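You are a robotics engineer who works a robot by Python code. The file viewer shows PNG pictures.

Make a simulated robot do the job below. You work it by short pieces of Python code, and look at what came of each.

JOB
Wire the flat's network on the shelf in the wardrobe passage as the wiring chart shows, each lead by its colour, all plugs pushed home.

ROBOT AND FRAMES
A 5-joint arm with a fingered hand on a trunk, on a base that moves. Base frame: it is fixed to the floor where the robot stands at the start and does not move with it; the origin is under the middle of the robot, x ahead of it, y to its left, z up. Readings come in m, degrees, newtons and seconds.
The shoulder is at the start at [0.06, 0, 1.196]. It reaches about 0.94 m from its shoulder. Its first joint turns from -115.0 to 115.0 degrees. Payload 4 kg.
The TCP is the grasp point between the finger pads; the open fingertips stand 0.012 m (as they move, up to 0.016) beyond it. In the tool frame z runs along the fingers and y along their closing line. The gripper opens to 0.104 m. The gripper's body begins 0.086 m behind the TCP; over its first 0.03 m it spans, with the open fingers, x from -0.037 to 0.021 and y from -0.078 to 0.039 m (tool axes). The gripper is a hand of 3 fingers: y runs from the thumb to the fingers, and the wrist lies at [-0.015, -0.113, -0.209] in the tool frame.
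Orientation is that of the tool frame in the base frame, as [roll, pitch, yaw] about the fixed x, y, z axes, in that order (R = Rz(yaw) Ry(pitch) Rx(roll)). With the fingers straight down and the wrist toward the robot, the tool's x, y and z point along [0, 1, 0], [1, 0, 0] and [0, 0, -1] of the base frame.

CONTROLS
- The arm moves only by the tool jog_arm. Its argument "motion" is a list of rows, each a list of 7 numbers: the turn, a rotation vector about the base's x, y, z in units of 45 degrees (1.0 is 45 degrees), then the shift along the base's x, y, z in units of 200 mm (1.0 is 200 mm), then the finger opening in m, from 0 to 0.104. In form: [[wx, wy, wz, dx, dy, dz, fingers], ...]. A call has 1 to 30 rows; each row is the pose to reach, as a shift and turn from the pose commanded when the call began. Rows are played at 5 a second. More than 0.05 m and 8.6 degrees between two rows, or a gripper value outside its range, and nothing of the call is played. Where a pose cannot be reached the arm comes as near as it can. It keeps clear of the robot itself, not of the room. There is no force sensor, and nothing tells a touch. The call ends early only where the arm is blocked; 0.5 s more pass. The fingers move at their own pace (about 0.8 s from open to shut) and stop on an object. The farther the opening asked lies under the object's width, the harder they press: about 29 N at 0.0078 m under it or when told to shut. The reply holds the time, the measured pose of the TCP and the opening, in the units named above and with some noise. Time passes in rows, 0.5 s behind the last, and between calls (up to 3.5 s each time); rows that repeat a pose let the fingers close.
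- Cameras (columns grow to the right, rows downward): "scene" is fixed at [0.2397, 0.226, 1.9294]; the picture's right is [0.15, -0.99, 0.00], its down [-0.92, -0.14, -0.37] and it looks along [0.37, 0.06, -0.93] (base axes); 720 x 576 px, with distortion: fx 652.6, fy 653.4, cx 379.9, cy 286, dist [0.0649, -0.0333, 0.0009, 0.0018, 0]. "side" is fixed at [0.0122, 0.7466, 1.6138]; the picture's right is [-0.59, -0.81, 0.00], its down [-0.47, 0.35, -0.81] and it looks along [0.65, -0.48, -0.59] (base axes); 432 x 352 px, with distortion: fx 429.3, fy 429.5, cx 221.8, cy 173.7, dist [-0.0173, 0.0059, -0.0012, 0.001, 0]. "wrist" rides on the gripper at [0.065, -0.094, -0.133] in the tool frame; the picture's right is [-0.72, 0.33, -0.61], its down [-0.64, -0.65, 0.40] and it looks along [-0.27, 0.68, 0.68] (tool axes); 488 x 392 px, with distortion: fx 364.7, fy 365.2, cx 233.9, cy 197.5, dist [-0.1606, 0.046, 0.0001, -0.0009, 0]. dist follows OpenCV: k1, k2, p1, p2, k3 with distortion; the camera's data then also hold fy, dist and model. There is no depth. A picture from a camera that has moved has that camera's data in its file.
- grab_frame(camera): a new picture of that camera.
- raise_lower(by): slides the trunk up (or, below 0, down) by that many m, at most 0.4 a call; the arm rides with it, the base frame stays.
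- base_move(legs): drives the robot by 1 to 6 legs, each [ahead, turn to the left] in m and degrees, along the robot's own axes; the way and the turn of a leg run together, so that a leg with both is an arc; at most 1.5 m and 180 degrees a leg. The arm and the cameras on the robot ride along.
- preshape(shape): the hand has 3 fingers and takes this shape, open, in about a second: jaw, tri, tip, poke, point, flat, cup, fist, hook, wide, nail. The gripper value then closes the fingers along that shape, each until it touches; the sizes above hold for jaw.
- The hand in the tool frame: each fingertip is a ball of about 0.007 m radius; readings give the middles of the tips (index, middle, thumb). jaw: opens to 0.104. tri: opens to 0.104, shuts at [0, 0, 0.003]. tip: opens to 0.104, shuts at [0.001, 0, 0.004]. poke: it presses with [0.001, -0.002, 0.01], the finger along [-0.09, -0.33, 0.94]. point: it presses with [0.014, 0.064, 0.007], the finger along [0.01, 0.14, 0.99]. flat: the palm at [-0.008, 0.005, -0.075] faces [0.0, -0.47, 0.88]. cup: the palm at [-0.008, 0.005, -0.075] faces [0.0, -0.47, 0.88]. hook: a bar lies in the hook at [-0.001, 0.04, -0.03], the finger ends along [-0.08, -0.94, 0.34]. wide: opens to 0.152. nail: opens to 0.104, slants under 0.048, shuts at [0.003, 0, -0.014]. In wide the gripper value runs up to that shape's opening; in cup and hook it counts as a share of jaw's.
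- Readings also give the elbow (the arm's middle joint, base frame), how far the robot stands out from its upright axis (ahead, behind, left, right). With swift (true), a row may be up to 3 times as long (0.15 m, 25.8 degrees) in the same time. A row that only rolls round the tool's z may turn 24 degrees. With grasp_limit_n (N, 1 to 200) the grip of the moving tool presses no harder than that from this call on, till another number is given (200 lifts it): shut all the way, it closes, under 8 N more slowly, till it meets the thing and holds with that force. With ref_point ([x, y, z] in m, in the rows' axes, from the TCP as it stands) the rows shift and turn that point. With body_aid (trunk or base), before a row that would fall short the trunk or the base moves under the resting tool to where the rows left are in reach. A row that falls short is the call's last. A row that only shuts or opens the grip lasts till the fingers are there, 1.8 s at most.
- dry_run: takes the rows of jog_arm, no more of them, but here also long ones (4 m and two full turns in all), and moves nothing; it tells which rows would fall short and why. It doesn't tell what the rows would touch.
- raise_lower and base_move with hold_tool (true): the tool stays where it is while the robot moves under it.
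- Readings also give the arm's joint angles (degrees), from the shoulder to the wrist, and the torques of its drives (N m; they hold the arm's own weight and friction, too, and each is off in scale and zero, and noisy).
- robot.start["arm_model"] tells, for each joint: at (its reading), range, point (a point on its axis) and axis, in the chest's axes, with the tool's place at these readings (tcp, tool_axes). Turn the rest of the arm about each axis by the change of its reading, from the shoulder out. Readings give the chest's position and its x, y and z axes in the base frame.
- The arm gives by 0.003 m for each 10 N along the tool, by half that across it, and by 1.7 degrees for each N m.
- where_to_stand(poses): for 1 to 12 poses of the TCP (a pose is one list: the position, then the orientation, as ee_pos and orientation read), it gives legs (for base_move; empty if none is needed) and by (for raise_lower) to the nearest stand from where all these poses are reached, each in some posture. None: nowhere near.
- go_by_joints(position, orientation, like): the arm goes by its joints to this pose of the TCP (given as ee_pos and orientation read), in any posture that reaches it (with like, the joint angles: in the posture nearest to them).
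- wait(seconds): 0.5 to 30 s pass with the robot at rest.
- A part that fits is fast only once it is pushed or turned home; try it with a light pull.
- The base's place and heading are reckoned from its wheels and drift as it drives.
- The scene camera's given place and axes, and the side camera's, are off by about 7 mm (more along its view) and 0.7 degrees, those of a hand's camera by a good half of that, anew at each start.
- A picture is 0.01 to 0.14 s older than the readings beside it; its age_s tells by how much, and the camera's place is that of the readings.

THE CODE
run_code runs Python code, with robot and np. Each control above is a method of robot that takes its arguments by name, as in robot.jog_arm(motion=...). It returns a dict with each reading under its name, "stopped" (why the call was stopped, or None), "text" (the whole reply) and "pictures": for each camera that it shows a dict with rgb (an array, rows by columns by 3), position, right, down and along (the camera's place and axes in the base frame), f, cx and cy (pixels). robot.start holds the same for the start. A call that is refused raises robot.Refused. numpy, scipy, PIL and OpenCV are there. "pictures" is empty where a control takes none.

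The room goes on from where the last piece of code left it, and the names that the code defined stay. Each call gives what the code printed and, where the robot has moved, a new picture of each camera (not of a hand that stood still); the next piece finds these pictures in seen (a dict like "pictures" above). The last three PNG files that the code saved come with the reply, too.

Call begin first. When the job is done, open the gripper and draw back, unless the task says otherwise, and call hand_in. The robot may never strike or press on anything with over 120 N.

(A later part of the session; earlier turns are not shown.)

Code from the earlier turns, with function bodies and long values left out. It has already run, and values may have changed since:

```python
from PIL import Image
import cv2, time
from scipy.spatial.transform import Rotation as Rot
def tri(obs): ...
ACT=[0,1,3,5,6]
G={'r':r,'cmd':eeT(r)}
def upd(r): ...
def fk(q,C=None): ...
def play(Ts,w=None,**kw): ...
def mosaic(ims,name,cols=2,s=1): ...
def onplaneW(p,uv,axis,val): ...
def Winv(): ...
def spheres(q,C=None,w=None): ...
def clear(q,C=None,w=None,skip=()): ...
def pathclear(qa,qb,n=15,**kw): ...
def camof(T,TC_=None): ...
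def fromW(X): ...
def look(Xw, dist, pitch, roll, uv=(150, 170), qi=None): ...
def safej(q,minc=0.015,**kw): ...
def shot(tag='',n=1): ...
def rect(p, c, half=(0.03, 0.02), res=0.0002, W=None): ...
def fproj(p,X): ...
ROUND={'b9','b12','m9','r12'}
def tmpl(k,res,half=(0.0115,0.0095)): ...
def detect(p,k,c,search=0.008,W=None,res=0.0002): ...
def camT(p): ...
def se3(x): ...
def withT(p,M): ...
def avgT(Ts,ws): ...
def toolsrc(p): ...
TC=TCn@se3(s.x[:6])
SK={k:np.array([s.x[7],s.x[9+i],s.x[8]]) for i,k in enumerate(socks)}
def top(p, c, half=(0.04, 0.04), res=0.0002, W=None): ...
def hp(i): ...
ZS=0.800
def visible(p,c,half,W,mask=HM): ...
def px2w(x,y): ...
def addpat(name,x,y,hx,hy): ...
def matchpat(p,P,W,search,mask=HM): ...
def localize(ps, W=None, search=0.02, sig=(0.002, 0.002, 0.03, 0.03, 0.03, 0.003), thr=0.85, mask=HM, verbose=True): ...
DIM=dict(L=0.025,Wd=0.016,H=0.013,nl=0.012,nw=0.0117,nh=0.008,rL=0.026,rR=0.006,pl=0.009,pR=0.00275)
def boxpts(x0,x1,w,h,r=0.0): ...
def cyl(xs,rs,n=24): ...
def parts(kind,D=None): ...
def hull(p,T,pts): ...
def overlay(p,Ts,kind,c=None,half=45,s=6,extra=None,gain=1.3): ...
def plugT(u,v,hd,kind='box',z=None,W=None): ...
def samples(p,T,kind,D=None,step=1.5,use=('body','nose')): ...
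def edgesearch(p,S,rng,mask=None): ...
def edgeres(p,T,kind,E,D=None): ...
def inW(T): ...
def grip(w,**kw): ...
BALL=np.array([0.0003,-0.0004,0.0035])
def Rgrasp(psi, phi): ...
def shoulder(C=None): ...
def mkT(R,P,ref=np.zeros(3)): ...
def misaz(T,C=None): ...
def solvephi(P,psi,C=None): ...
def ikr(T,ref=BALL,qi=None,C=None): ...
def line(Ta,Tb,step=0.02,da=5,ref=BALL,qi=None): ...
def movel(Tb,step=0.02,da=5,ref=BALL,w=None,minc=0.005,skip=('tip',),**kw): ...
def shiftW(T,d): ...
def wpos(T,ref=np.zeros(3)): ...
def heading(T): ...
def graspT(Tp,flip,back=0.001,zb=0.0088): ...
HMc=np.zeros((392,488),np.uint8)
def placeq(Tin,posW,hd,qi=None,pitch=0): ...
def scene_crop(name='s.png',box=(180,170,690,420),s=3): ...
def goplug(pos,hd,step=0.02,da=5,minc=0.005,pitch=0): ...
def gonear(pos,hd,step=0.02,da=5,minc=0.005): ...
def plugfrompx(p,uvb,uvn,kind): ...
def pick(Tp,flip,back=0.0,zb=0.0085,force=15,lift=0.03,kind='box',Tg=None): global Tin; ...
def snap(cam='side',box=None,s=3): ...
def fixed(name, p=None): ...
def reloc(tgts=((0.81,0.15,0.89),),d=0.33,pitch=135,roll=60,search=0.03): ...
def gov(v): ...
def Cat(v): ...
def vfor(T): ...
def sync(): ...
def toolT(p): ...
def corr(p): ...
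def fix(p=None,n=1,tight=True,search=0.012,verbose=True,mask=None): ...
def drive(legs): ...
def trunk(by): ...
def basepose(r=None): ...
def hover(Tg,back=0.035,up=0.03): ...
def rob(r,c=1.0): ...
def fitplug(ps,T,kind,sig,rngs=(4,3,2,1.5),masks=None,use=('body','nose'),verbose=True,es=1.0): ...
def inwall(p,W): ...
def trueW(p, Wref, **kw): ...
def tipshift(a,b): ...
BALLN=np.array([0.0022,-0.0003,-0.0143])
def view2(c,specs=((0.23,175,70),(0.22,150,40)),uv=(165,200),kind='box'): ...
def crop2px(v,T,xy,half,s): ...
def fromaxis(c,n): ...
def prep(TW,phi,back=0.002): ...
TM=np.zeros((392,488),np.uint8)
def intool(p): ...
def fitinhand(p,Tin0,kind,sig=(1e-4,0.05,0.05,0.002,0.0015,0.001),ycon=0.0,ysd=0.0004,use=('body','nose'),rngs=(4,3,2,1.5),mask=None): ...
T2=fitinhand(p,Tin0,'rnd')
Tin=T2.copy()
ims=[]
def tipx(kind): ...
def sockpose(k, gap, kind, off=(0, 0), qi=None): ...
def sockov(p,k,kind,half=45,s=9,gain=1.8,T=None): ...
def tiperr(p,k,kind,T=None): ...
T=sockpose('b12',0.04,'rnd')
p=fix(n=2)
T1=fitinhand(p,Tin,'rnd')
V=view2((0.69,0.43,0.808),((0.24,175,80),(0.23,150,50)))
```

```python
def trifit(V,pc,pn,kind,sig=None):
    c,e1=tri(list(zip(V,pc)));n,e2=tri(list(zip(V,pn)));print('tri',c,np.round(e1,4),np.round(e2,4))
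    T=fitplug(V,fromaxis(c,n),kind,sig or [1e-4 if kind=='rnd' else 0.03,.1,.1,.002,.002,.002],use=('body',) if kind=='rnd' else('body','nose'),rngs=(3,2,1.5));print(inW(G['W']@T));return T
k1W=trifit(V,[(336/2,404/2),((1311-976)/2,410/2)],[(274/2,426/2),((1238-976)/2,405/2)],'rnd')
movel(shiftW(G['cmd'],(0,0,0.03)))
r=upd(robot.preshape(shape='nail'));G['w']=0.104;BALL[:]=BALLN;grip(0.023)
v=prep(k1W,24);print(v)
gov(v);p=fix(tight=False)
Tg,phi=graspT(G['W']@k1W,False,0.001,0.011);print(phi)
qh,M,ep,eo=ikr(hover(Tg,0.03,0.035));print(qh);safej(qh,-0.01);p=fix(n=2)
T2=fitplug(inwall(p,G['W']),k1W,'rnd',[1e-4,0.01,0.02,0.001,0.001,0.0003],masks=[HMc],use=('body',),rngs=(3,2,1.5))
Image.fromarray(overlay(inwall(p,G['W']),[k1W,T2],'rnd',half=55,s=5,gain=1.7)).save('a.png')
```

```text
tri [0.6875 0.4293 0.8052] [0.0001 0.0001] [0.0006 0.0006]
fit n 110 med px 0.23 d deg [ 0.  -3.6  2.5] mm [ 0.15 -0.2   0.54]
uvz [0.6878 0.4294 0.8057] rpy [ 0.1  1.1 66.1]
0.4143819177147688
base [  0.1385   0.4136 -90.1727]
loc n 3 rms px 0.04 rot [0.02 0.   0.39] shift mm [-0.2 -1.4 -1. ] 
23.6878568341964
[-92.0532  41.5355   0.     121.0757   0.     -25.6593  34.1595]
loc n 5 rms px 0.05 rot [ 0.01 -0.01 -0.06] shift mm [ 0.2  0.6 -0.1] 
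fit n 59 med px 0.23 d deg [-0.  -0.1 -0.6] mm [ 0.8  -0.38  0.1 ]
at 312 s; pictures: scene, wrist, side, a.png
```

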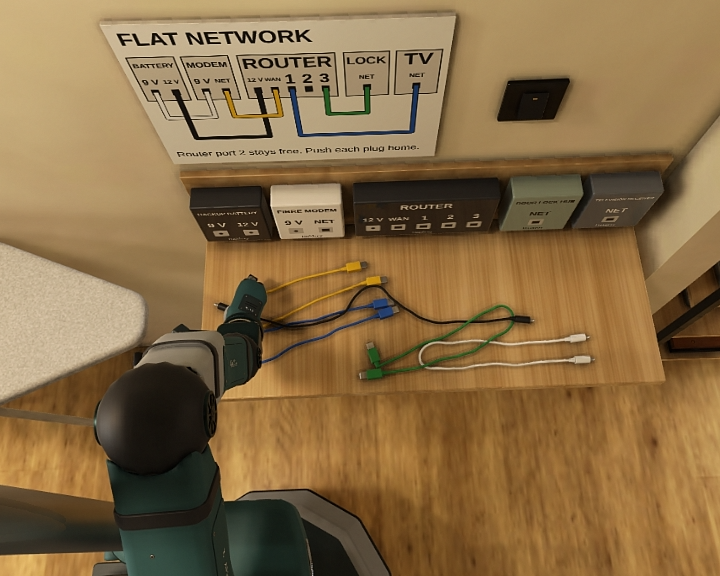

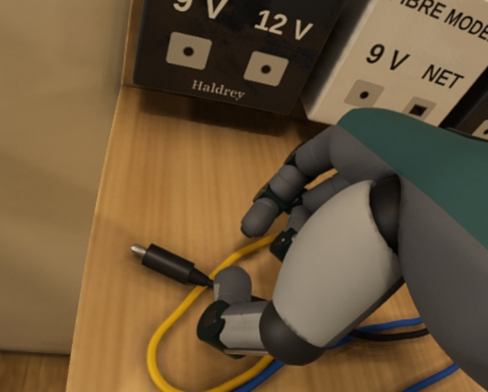

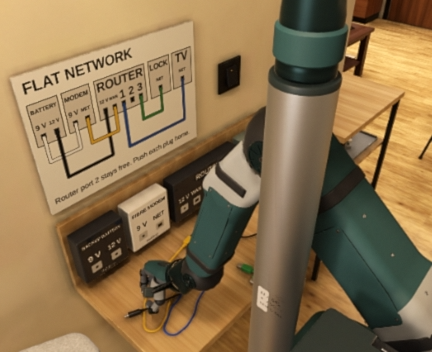

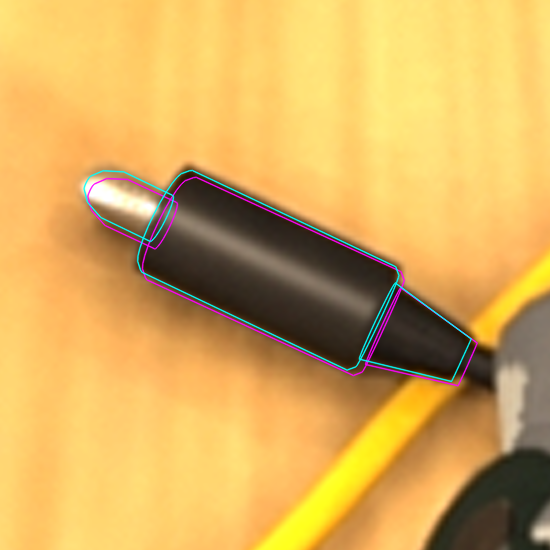

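```python
k1W=T2
def footprint(v,TgW,w,half=0.06,res=0.0002,z=None,nail=False):
    c=(TgW@np.r_[BALL,1])[:3];c0=np.array([c[0],c[1],ZS+0.003 if z is None else z])
    im=top(v,c0,(half,half),res,W=np.eye(4)).copy();n=im.shape[0]
    f=lambda X:(int(round((n-1)/2-(X[1]-c0[1])/res)),int(round((n-1)/2-(X[0]-c0[0])/res)))
    for s_,rr in((1,.007),(-1,.008)):
        for dy,dz in([(0,0),(0.022,-0.008)] if nail else [(0,0)]):
            X=(TgW@np.r_[BALL+np.array([0,s_*(w/2+.0075+dy),dz]),1])[:3];cv2.circle(im,f(X),int(rr/res),(255,0,255),1,cv2.LINE_AA)
    return im
Tg,phi=graspT(G['W']@k1W,False,0.001,0.011)
mosaic([footprint(v,Winv()@Tg,0.023,nail=True) for v in V],'a.png')
```

```text
at 312 s; pictures: a.png
```

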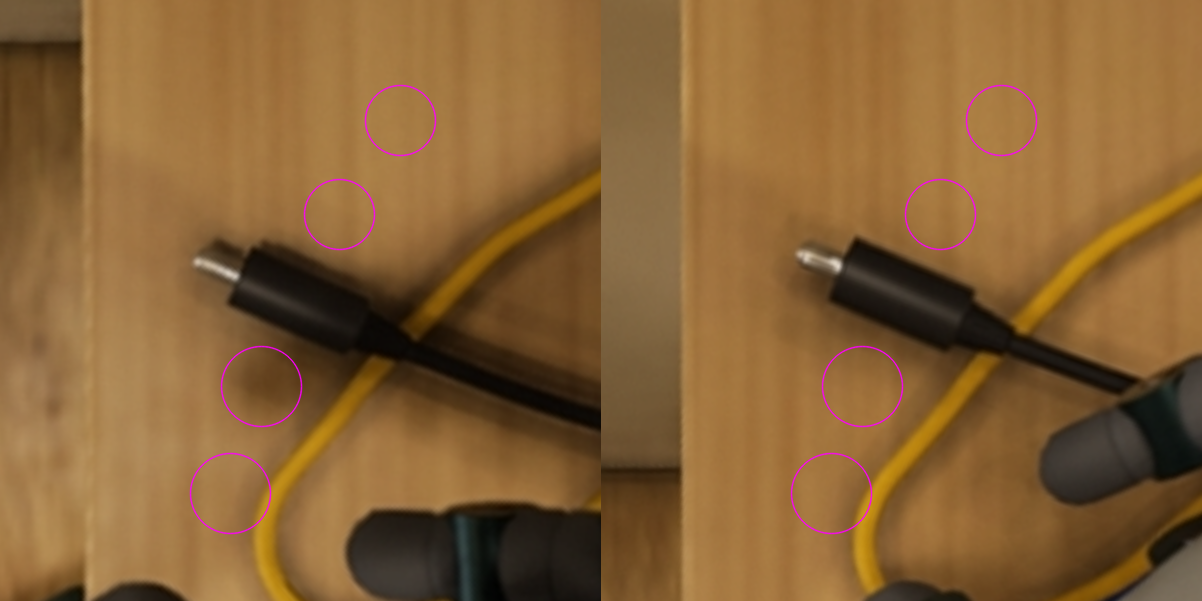

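```python
def descend(TW,zs,back=0.0,flip=False,kind='rnd'):
    ims=[]
    for zb in zs:
        Tg,phi=graspT(G['W']@TW,flip,back,zb);movel(Tg,step=0.007,minc=-0.02);p=shot();M=trueW(p,G['W'])
        print(zb,None if M is None else (M@np.r_[BALL,1])[:3],G['r']['joint torques'],G['r']['fingertips'][::2]);ims.append(overlay(withT(p,(Winv()@p['cmd'] if M is None else M)@TC),TW,kind,half=55,s=3,gain=1.5))
    return ims
Tg,phi=graspT(G['W']@k1W,False,0.0,0.028);movel(Tg,minc=-0.02)
ims=descend(k1W,(0.015,0.012,0.010,0.0085,0.007))
mosaic(ims,'a.png',5)
```

```text
0.015 [0.6885 0.4297 0.8154] [-0.4, -17.06, 0.17, -3.91, 0.0, -0.73, 0.02] [[0.0027, 0.0186, -0.0144], [0.0016, -0.0186, -0.0149]]
0.012 [0.6886 0.4297 0.8123] [-0.47, -17.77, 0.35, -3.73, 0.04, -0.73, 0.03] [[0.0027, 0.0186, -0.0144], [0.0016, -0.0186, -0.0149]]
0.01 [0.6888 0.4298 0.8105] [-0.85, -17.54, 0.6, -3.57, -0.03, -0.73, -0.02] [[0.0027, 0.0186, -0.0144], [0.0016, -0.0186, -0.0149]]
0.0085 [0.6889 0.4297 0.8093] [-0.45, -17.41, 0.31, -3.56, 0.0, -0.73, 0.04] [[0.0027, 0.0186, -0.0144], [0.0016, -0.0186, -0.0149]]
0.007 [0.6891 0.4297 0.8084] [-0.75, -16.36, -0.19, -3.17, 0.0, -0.43, -0.04] [[0.0027, 0.0186, -0.0144], [0.0016, -0.0186, -0.0149]]
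at 318 s; pictures: scene, wrist, side, a.png
```

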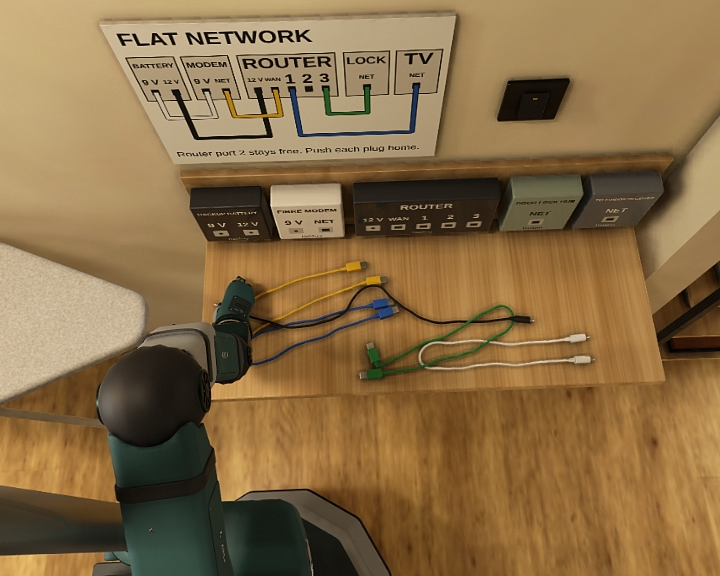

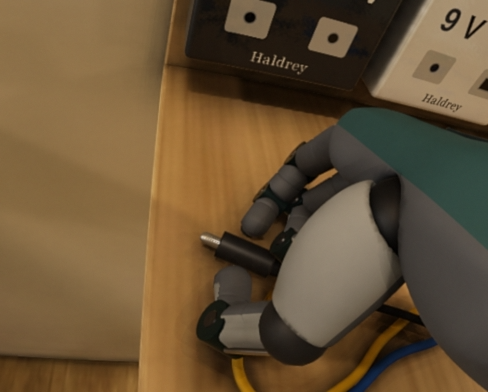

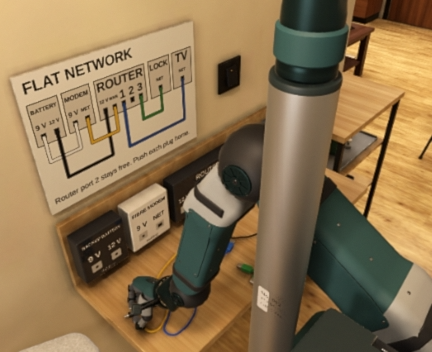

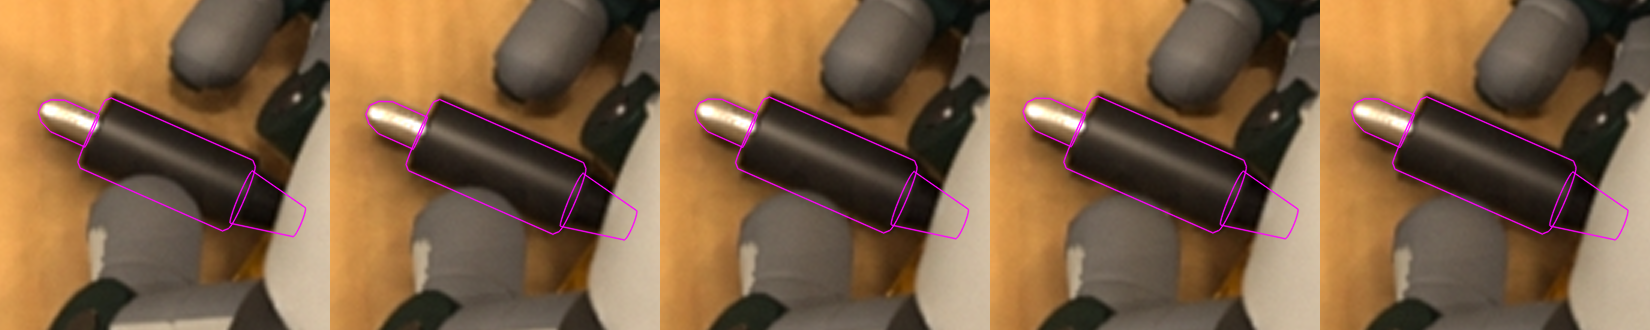

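```python
p0=shot();Tin=np.linalg.inv(G['cmd'])@G['W']@k1W
grip(0.0,grasp_limit_n=5);p1=shot();print(G['r']['width'],G['r']['fingertips'],G['r']['joint torques'])
movel(shiftW(G['cmd'],(0,0,0.010)),step=0.005,minc=-0.02);p2=shot('h',2);print(G['r']['width'],G['r']['fingertips'])
mosaic([overlay(intool(p),Tin,'rnd',half=50,s=6,gain=1.8) for p in(p0,p1,p2)],'a.png',3)
```

```text
0.0085 [[0.0027, 0.0097, -0.014], [-0.0084, -0.0043, -0.0516], [0.003, -0.0131, -0.0159]] [-0.09, -16.54, 0.31, -2.59, 0.06, -0.28, -0.06]
0.0076 [[0.0041, 0.0094, -0.012], [-0.0088, -0.003, -0.0535], [0.003, -0.014, -0.0151]]
at 322 s; pictures: scene, wrist, side, a.png
```

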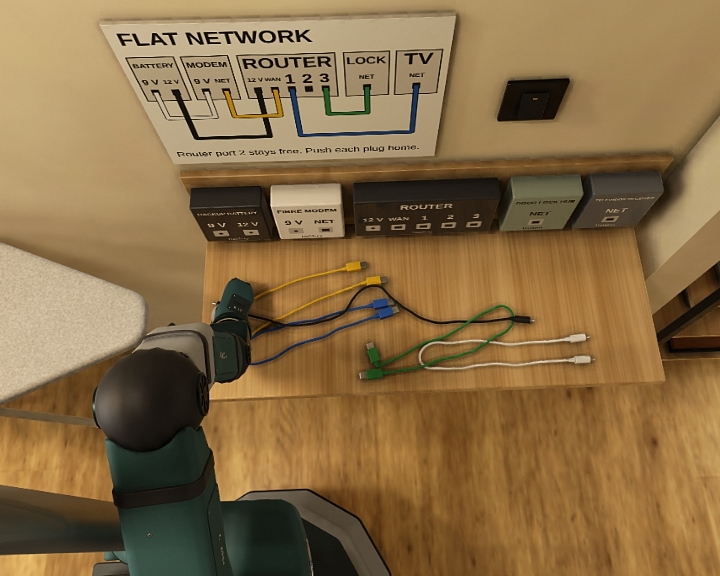

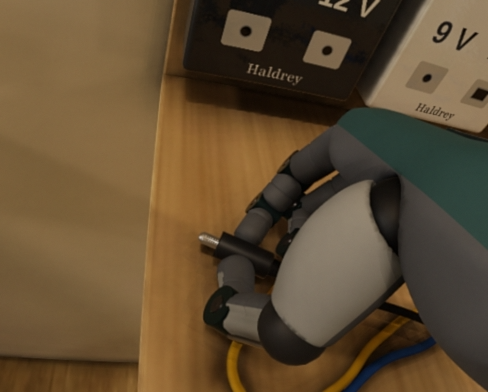

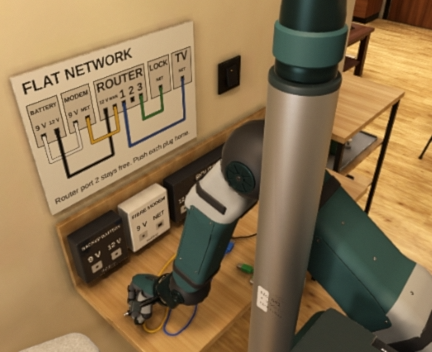

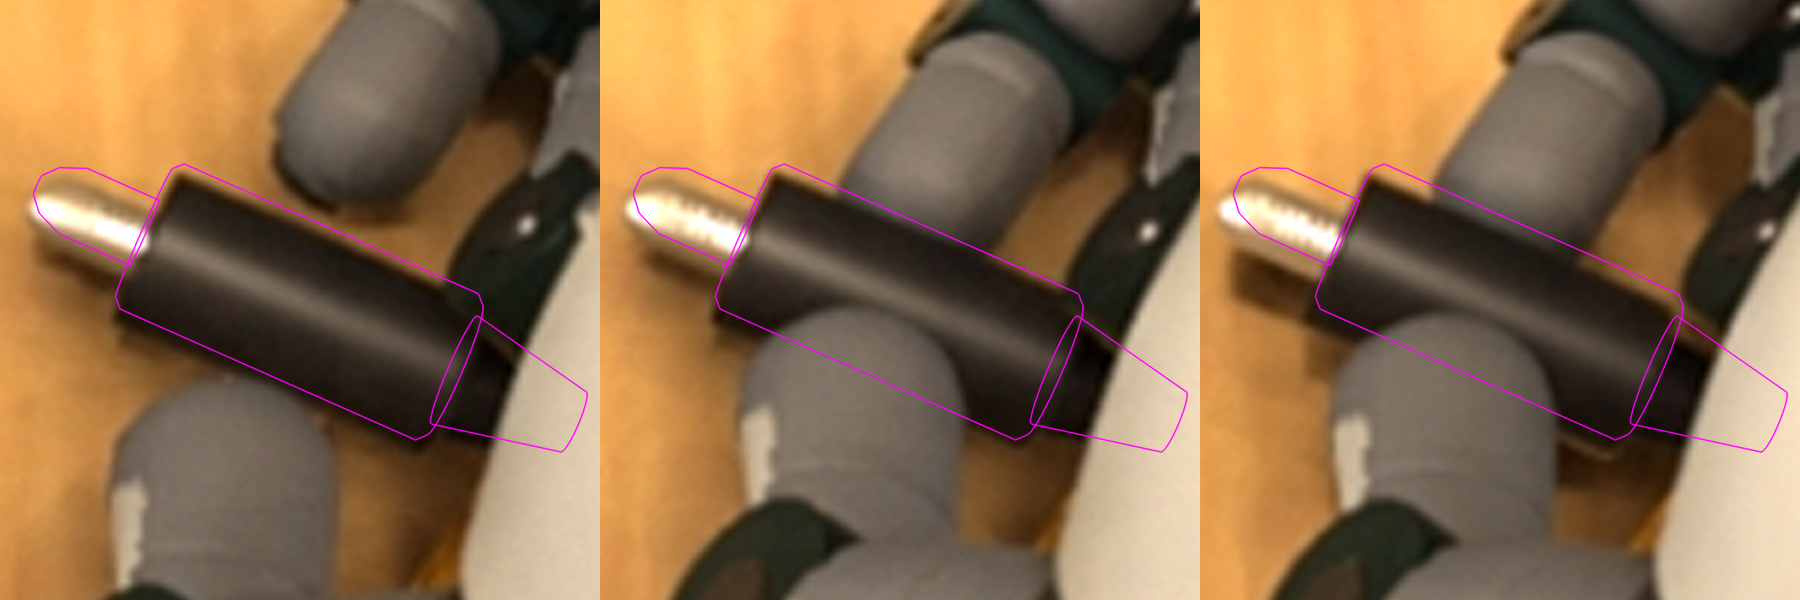

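```python
TMT=TM.copy()
TMN=np.zeros((392,488),np.uint8)
cv2.fillPoly(TMN,[np.array([(214,275),(219,261),(228,254),(240,253),(250,259),(257,270),(262,280),(274,270),(278,245),(290,225),(488,225),(488,392),(200,392),(200,300)])],1)
Tin=fitinhand(p2,Tin,'rnd',ycon=-0.0018,mask=TMN)
T=sockpose('b12',0.07,'rnd');T=shiftW(T,(0,0,-0.02));print(inW(T@Tin),ikr(T)[0],clear(ikr(T)[0]))
movel(shiftW(G['cmd'],(0,-0.02,0.02)),step=0.008,minc=-0.02)
L=line(G['cmd'],T,0.01,4);ims=[];print(len(L))
for i in range(0,len(L),4):
    play([M for _,M in L[i:i+4]]);p=shot();print(G['r']['width'],G['r']['fingertips'][::2]);ims.append(overlay(intool(p),Tin,'rnd',half=50,s=4,gain=1.8))
    if G['r']['width']<0.004:break
mosaic(ims,'a.png',5)
```

```text
inhand n 122 med 0.23 d deg [ 0.  -1.3  2. ] mm [0.18 1.45 0.  ] | centre [  1.9  -1.7 -13.1] axis [ 0.91  -0.036  0.413] phi_rel 24.4
uvz [0.7176 0.3767 0.8452] rpy [40.1 -0.   0. ] [-90.2572  44.8711   0.     102.8677   0.      14.2074 106.6729] (0.0206, 'tip-shelf')
20
0.0076 [[0.0041, 0.0094, -0.012], [0.003, -0.014, -0.0151]]
0.0076 [[0.0041, 0.0094, -0.012], [0.003, -0.014, -0.0151]]
0.0076 [[0.0041, 0.0094, -0.012], [0.003, -0.014, -0.0151]]
0.0076 [[0.0041, 0.0094, -0.012], [0.003, -0.014, -0.0151]]
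0.0076 [[0.0041, 0.0094, -0.012], [0.003, -0.014, -0.0151]]
at 332 s; pictures: scene, wrist, side, a.png
```

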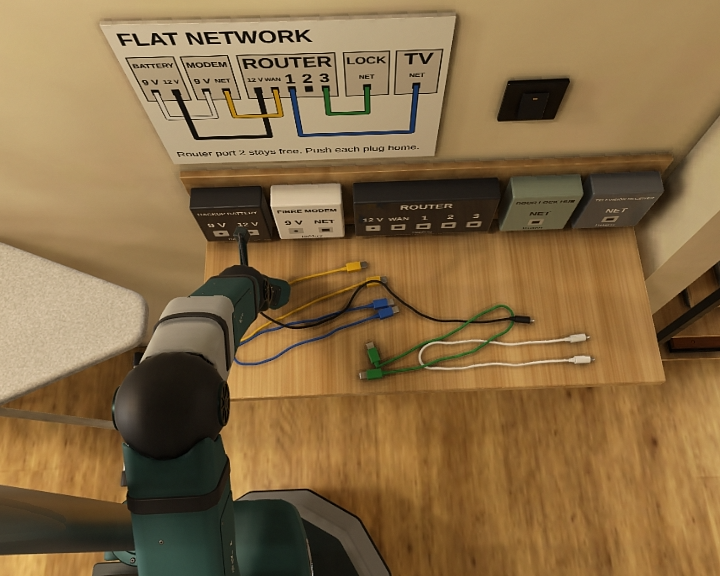

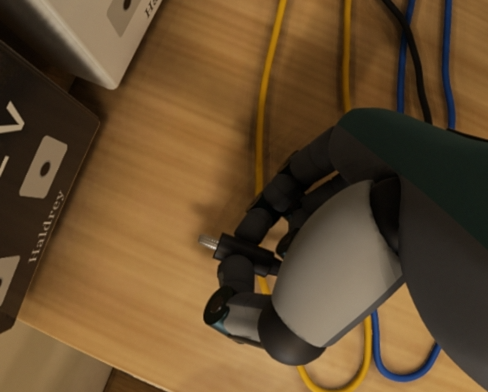

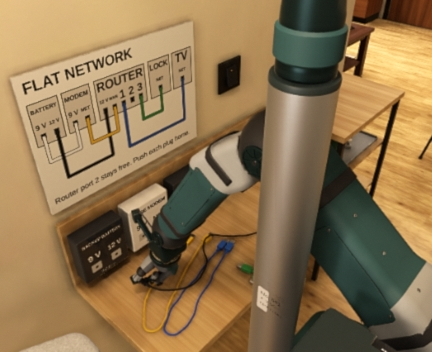

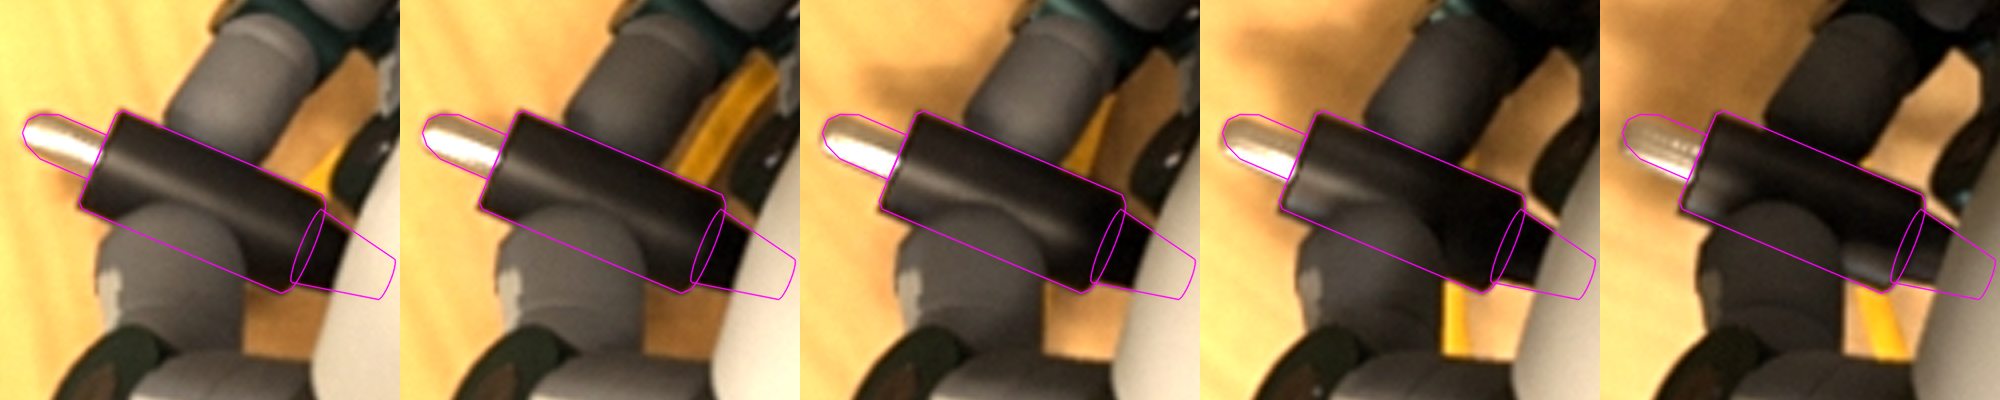

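```python
HMN=np.zeros((392,488),np.uint8)
cv2.fillPoly(HMN,[np.array([(193,232),(235,222),(250,195),(285,145),(330,118),(350,103),(410,108),(488,128),(488,392),(455,392),(400,282),(320,370),(260,360),(198,330),(205,265)])],1)
ims=[]
for gap in(0.05,0.03):
    movel(sockpose('b12',gap,'rnd'),step=0.01);p=fix(n=2,mask=HMN,verbose=2);T1=fitinhand(p,Tin,'rnd',ycon=-0.0018,mask=TMN,rngs=(2,1.5));tiperr(p,'b12','rnd',T1)
    ims.append(sockov(p,'b12','rnd',half=110,s=4,T=T1))
mosaic(ims,'a.png');print(clear(ikr(sockpose('b12',-0.009,'rnd'))[0]))
```

```text
loc n 4 rms px 0.07 rot [ 0.   -0.03 -0.32] shift mm [ 0.2 -0.  -0.6] ['Pb9', 'Pb12', 'Lb12', 'H166']
inhand n 112 med 0.24 d deg [0.  0.3 3.5] mm [0.05 0.19 0.1 ] | centre [  1.9  -1.9 -13.2] axis [ 0.904 -0.096  0.417] phi_rel 24.7
tip-socket mm (u,v,z) [-50.32   1.26   1.6 ] rpy [40.  -2.   3.2]
loc n 6 rms px 0.09 rot [ 0.01  0.07 -0.04] shift mm [0.1 0.1 0.2] ['Pb9', 'Pb12', 'Lb12', 'Pm9', 'T250', 'H166']
inhand n 67 med 0.34 d deg [0.  1.3 1.3] mm [0.29 0.11 0.08] | centre [  2.1  -1.9 -13.1] axis [ 0.899 -0.059  0.433] phi_rel 25.7
tip-socket mm (u,v,z) [-29.66   0.59  -0.1 ] rpy [40.2  0.1  1.9]
(0.0008, 'tip-boxes')
at 338 s; pictures: scene, wrist, side, a.png
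```

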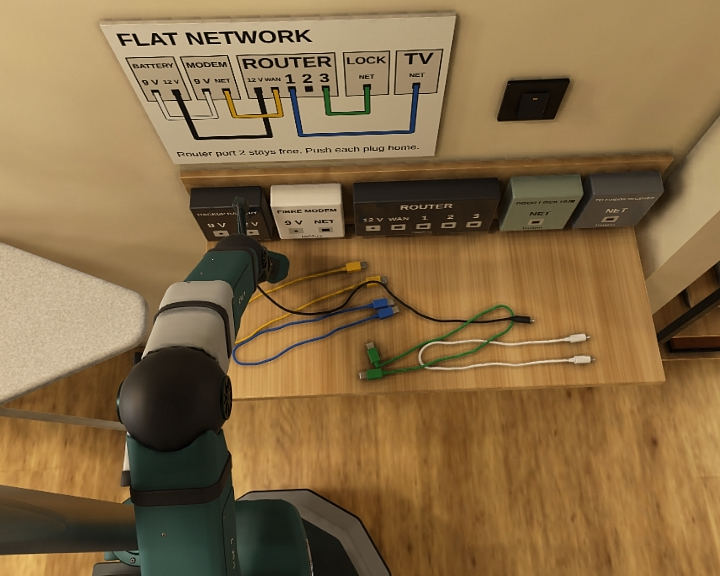

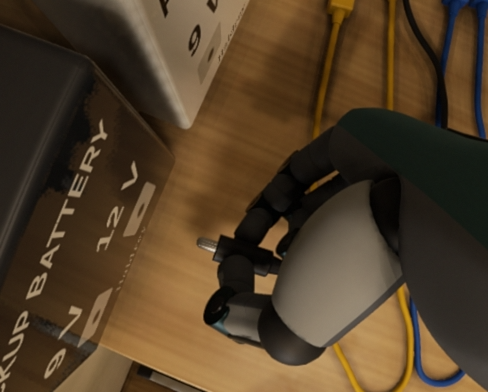

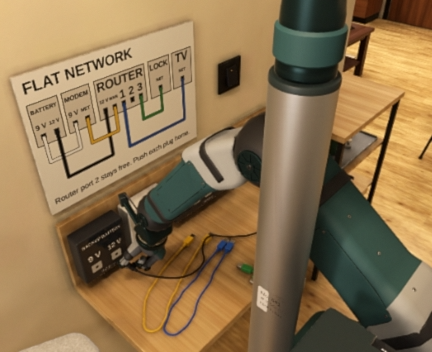

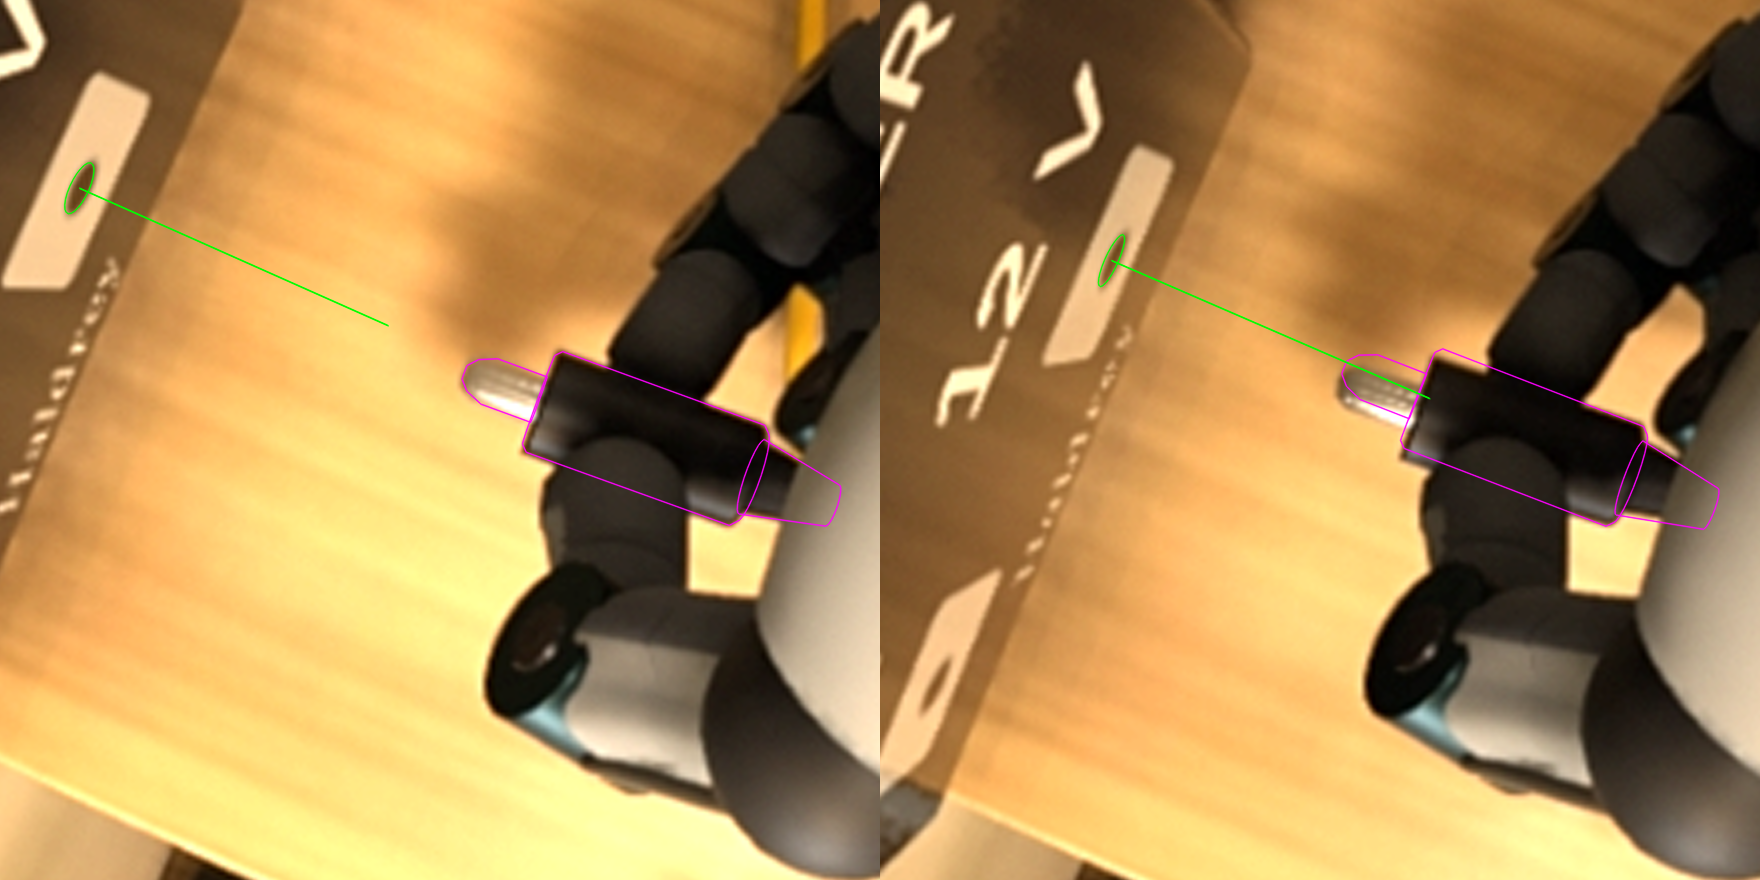

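```python
SIGP=(1e-4,0.25,0.03,0.001,0.001,0.001)
grip(0.0,grasp_limit_n=9);p=fix(n=2,mask=HMN);print(G['r']['width'],G['r']['fingertips'][::2])
T1=fitinhand(p,Tin,'rnd',sig=SIGP,ycon=-0.0018,mask=TMN,rngs=(6,4,3,2,1.5));tiperr(p,'b12','rnd',T1)
Image.fromarray(overlay(intool(p),[Tin,T1],'rnd',half=55,s=8,gain=2.2)).save('a.png')
```

```text
loc n 6 rms px 0.08 rot [-0.    0.01 -0.01] shift mm [0. 0. 0.] 
0.0067 [[0.0033, 0.0097, -0.0126], [0.0033, -0.013, -0.0157]]
inhand n 119 med 0.33 d deg [0.  5.9 1.3] mm [-0.51  0.18 -0.53] | centre [  1.2  -1.9 -12.9] axis [ 0.862 -0.059  0.504] phi_rel 30.3
tip-socket mm (u,v,z) [-30.56   2.16  -1.87] rpy [40.3  3.6  4.9]
at 339 s; pictures: scene, wrist, side, a.png
```

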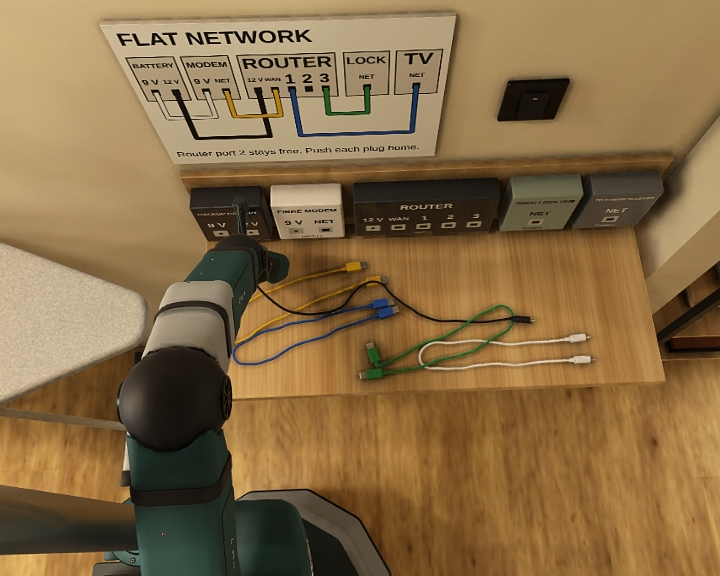

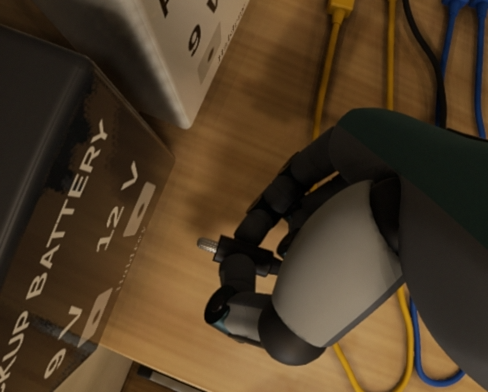

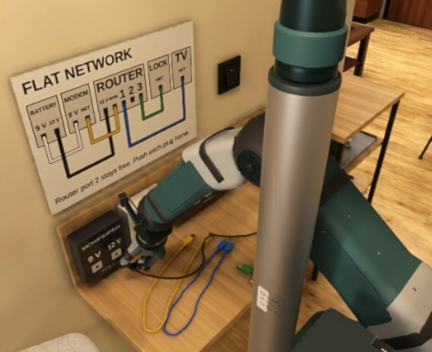

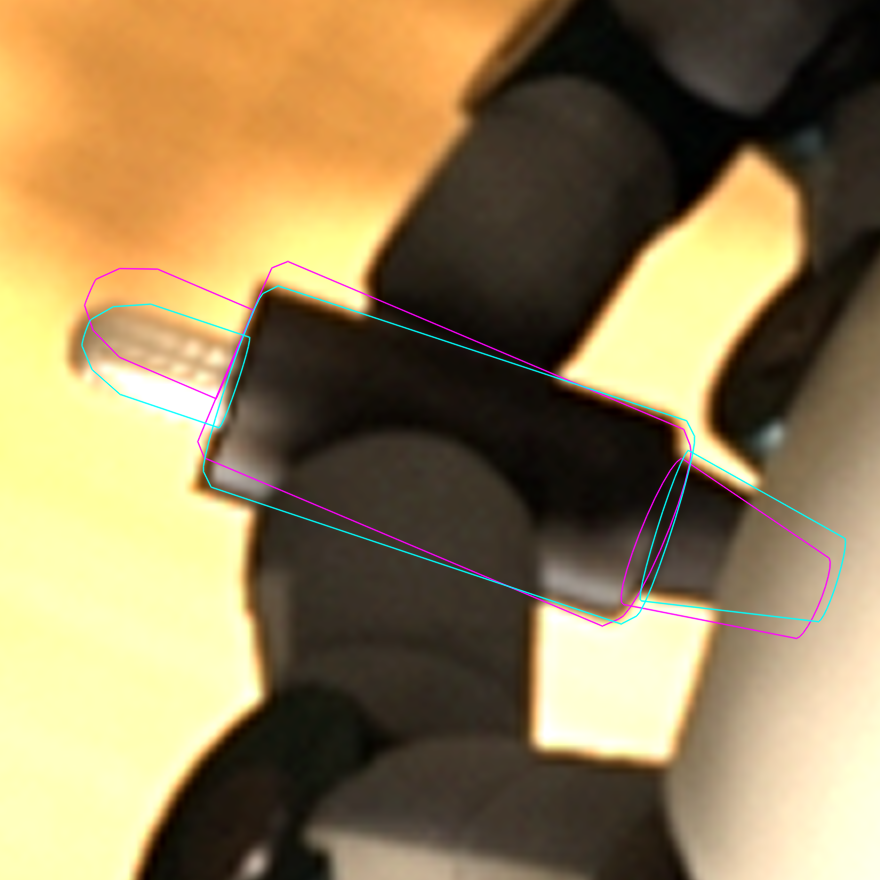

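```python
import inspect
def samples(p,T,kind,D=None,step=1.5,use=('body','nose')):
    PT=parts(kind,D);H={};out=[]
    for n,pts_ in PT.items():
        uv=fproj(p,pts_@T[:3,:3].T+T[:3,3]).astype(np.float32);idx=cv2.convexHull(uv,returnPoints=False)[:,0];H[n]=(idx,uv[idx])
    cx=(np.linalg.inv(T)@np.r_[p['position'],1])[0];L=(D or DIM)['L' if kind=='box' else 'rL']
    for n in use:
        idx,h=H[n];cen_=h.mean(0)
        for i in range(len(idx)):
            a,b=h[i],h[(i+1)%len(idx)];l=np.linalg.norm(b-a)
            if l<(1.8 if kind=='box' else 0.9):continue
            nr=np.array([(b-a)[1],-(b-a)[0]])/l
            if nr@(a-cen_)<0:nr=-nr
            m=max(1,int(round(l/step)))
            for t in (np.arange(m)+.5)/m:
                x=a+(b-a)*t;ins=lambda k,mg:cv2.pointPolygonTest(H[k][1].reshape(-1,1,2),(float(x[0]),float(x[1])),True)>-mg
                if n=='body' and ins('boot',1.0):continue
                if n=='body' and cx>L/2+0.004 and ins('nose',1):continue
                if n=='nose' and ins('body',1.5):continue
                out.append((n,idx[i],idx[(i+1)%len(idx)],t,x,nr))
    return out
DIM['pl']=0.0095;DIM['pR']=0.0025
SIGP=(1e-4,0.25,0.03,0.002,0.001,0.001)
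Tin=fitinhand(p,T1,'rnd',sig=SIGP,ycon=-0.0018,mask=TMN,rngs=(3,2,1.5))
ims=[]
for gap in(0.025,0.012,0.004):
    movel(sockpose('b12',gap,'rnd'),step=0.006,da=3,minc=-0.005);p=fix(n=2,mask=HMN,verbose=2,search=0.005);Tin=fitinhand(p,Tin,'rnd',sig=SIGP,ycon=-0.0018,mask=TMN,rngs=(3,2,1.5),use=('body',));tiperr(p,'b12','rnd')
    ims.append(sockov(p,'b12','rnd',half=65,s=5))
mosaic(ims,'a.png',3)
```

```text
inhand n 130 med 0.22 d deg [ 0.  -2.3  2. ] mm [ 0.24  0.01 -0.03] | centre [  1.4  -1.9 -12.7] axis [ 0.879 -0.093  0.468] phi_rel 28.1
loc n 5 rms px 0.08 rot [-0.03  0.04  0.07] shift mm [ 0.5  0.1 -0.1] ['Pb9', 'Pb12', 'Lb12', 'Pm9', 'T250']
inhand n 91 med 0.15 d deg [ 0.   1.5 -0.8] mm [ 0.28 -0.01 -0.02] | centre [  1.6  -1.9 -12.6] axis [ 0.867 -0.079  0.492] phi_rel 29.6
tip-socket mm (u,v,z) [-25.13   0.16  -0.57] rpy [42.1  1.6  0.3]
loc n 4 rms px 0.16 rot [0.09 0.05 0.05] shift mm [-0.3  0.2 -1.4] ['Pb9', 'Pb12', 'Lb12', 'T250']
inhand n 76 med 0.17 d deg [0.  0.1 1.3] mm [-0.06  0.09 -0.82] | centre [  1.1  -2.  -11.9] axis [ 0.865 -0.102  0.492] phi_rel 29.6
tip-socket mm (u,v,z) [-11.61   0.58   1.12] rpy [42.1 -0.9  1. ]
localize: too few 1 1
inhand n 81 med 0.20 d deg [-0.  -1.2  1. ] mm [ 0.12 -0.07 -0.19] | centre [  1.1  -2.  -11.6] axis [ 0.873 -0.12   0.472] phi_rel 28.4
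tip-socket mm (u,v,z) [-3.88  0.06  0.45] rpy [42.4 -1.6 -0.1]
at 343 s; pictures: scene, wrist, side, a.png
```

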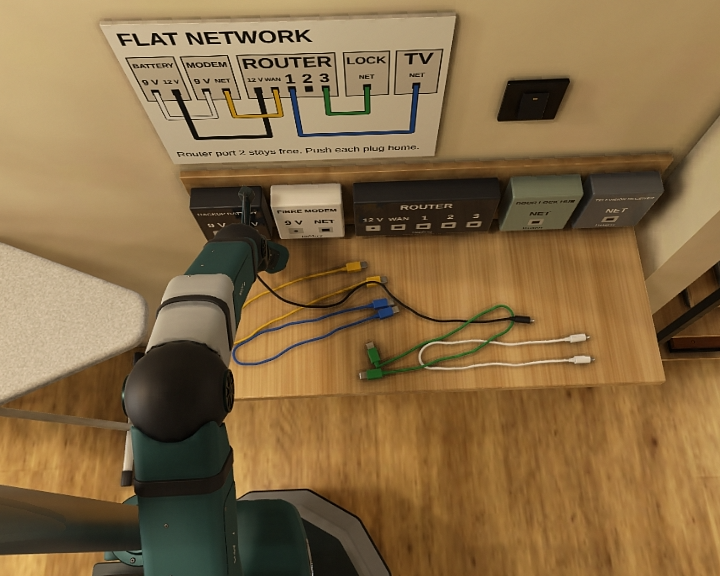

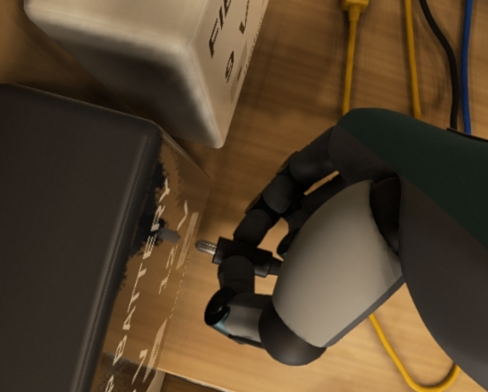

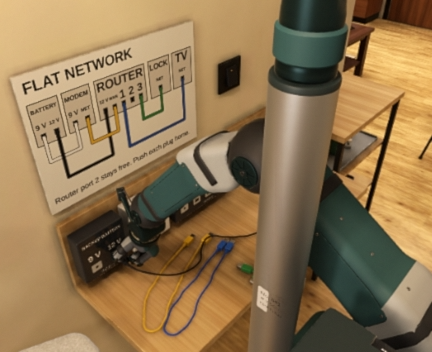

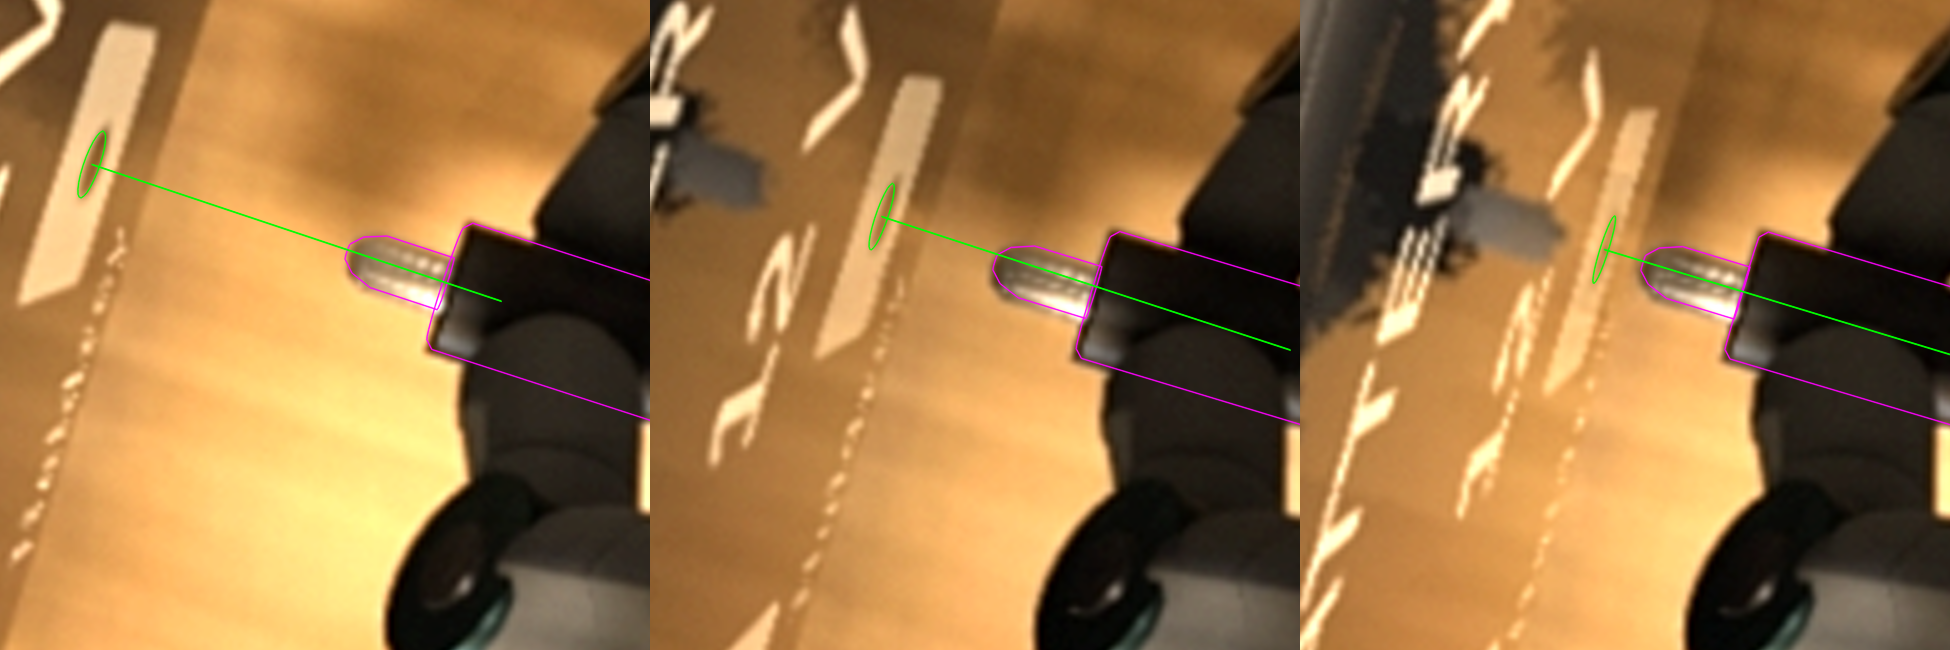

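```python
def jac(q):
    J=[];T0_=fk(q);P0_=(T0_@np.r_[BALL,1])[:3]
    for i in ACT:
        d=np.array(q,float);d[i]+=0.01;J.append(((fk(d)@np.r_[BALL,1])[:3]-P0_)/np.radians(0.01))
    return np.array(J)
def force(t0):
    dt=(np.array(G['r']['joint torques'])-np.array(t0))[ACT];J=jac(G['r']['joint angles']);w=np.array([1,1,1.5,6,6])
    F=np.linalg.lstsq(J*w[:,None],dt*w,rcond=None)[0];return (G['W'][:3,:3].T@F).round(1)   # force the hand exerts, wall frame
def push(d,kind,k,t0,half=55,s=4):
    movel(shiftW(G['cmd'],d),step=0.003,minc=-0.02);p=shot('push');p['W']=G['W'].copy()
    tip=(Winv()@G['cmd']@Tin@np.array([tipx(kind),0,0,1]))[:3]-SK[k]
    print('cmd tip mm',(tip*1e3).round(1),'F',force(t0),'w',G['r']['width'],G['r']['fingertips'][::2]);return p,sockov(p,k,kind,half=half,s=s)
t0=G['r']['joint torques'];ims=[]
for d in[(0.003,-0.0003,-0.0004),(0.0025,0,0),(0.0025,0,0)]:
    p,im=push(d,'rnd','b12',t0,s=5);ims.append(im)
mosaic(ims,'a.png',3)
```

```text
cmd tip mm [-0.9 -0.2  0. ] F [-0.2  0.1  0.4] w 0.006 [[0.0042, 0.0089, -0.0128], [0.0025, -0.014, -0.0153]]
cmd tip mm [ 1.6 -0.2  0. ] F [ 0.8 -1.3  0.7] w 0.006 [[0.0042, 0.0089, -0.0128], [0.0026, -0.0138, -0.0148]]
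cmd tip mm [ 4.1 -0.2  0. ] F [ 2.6 -2.4 -0.1] w 0.0064 [[0.0035, 0.0087, -0.0142], [0.0026, -0.0138, -0.0148]]
at 347 s; pictures: scene, wrist, side, a.png
```

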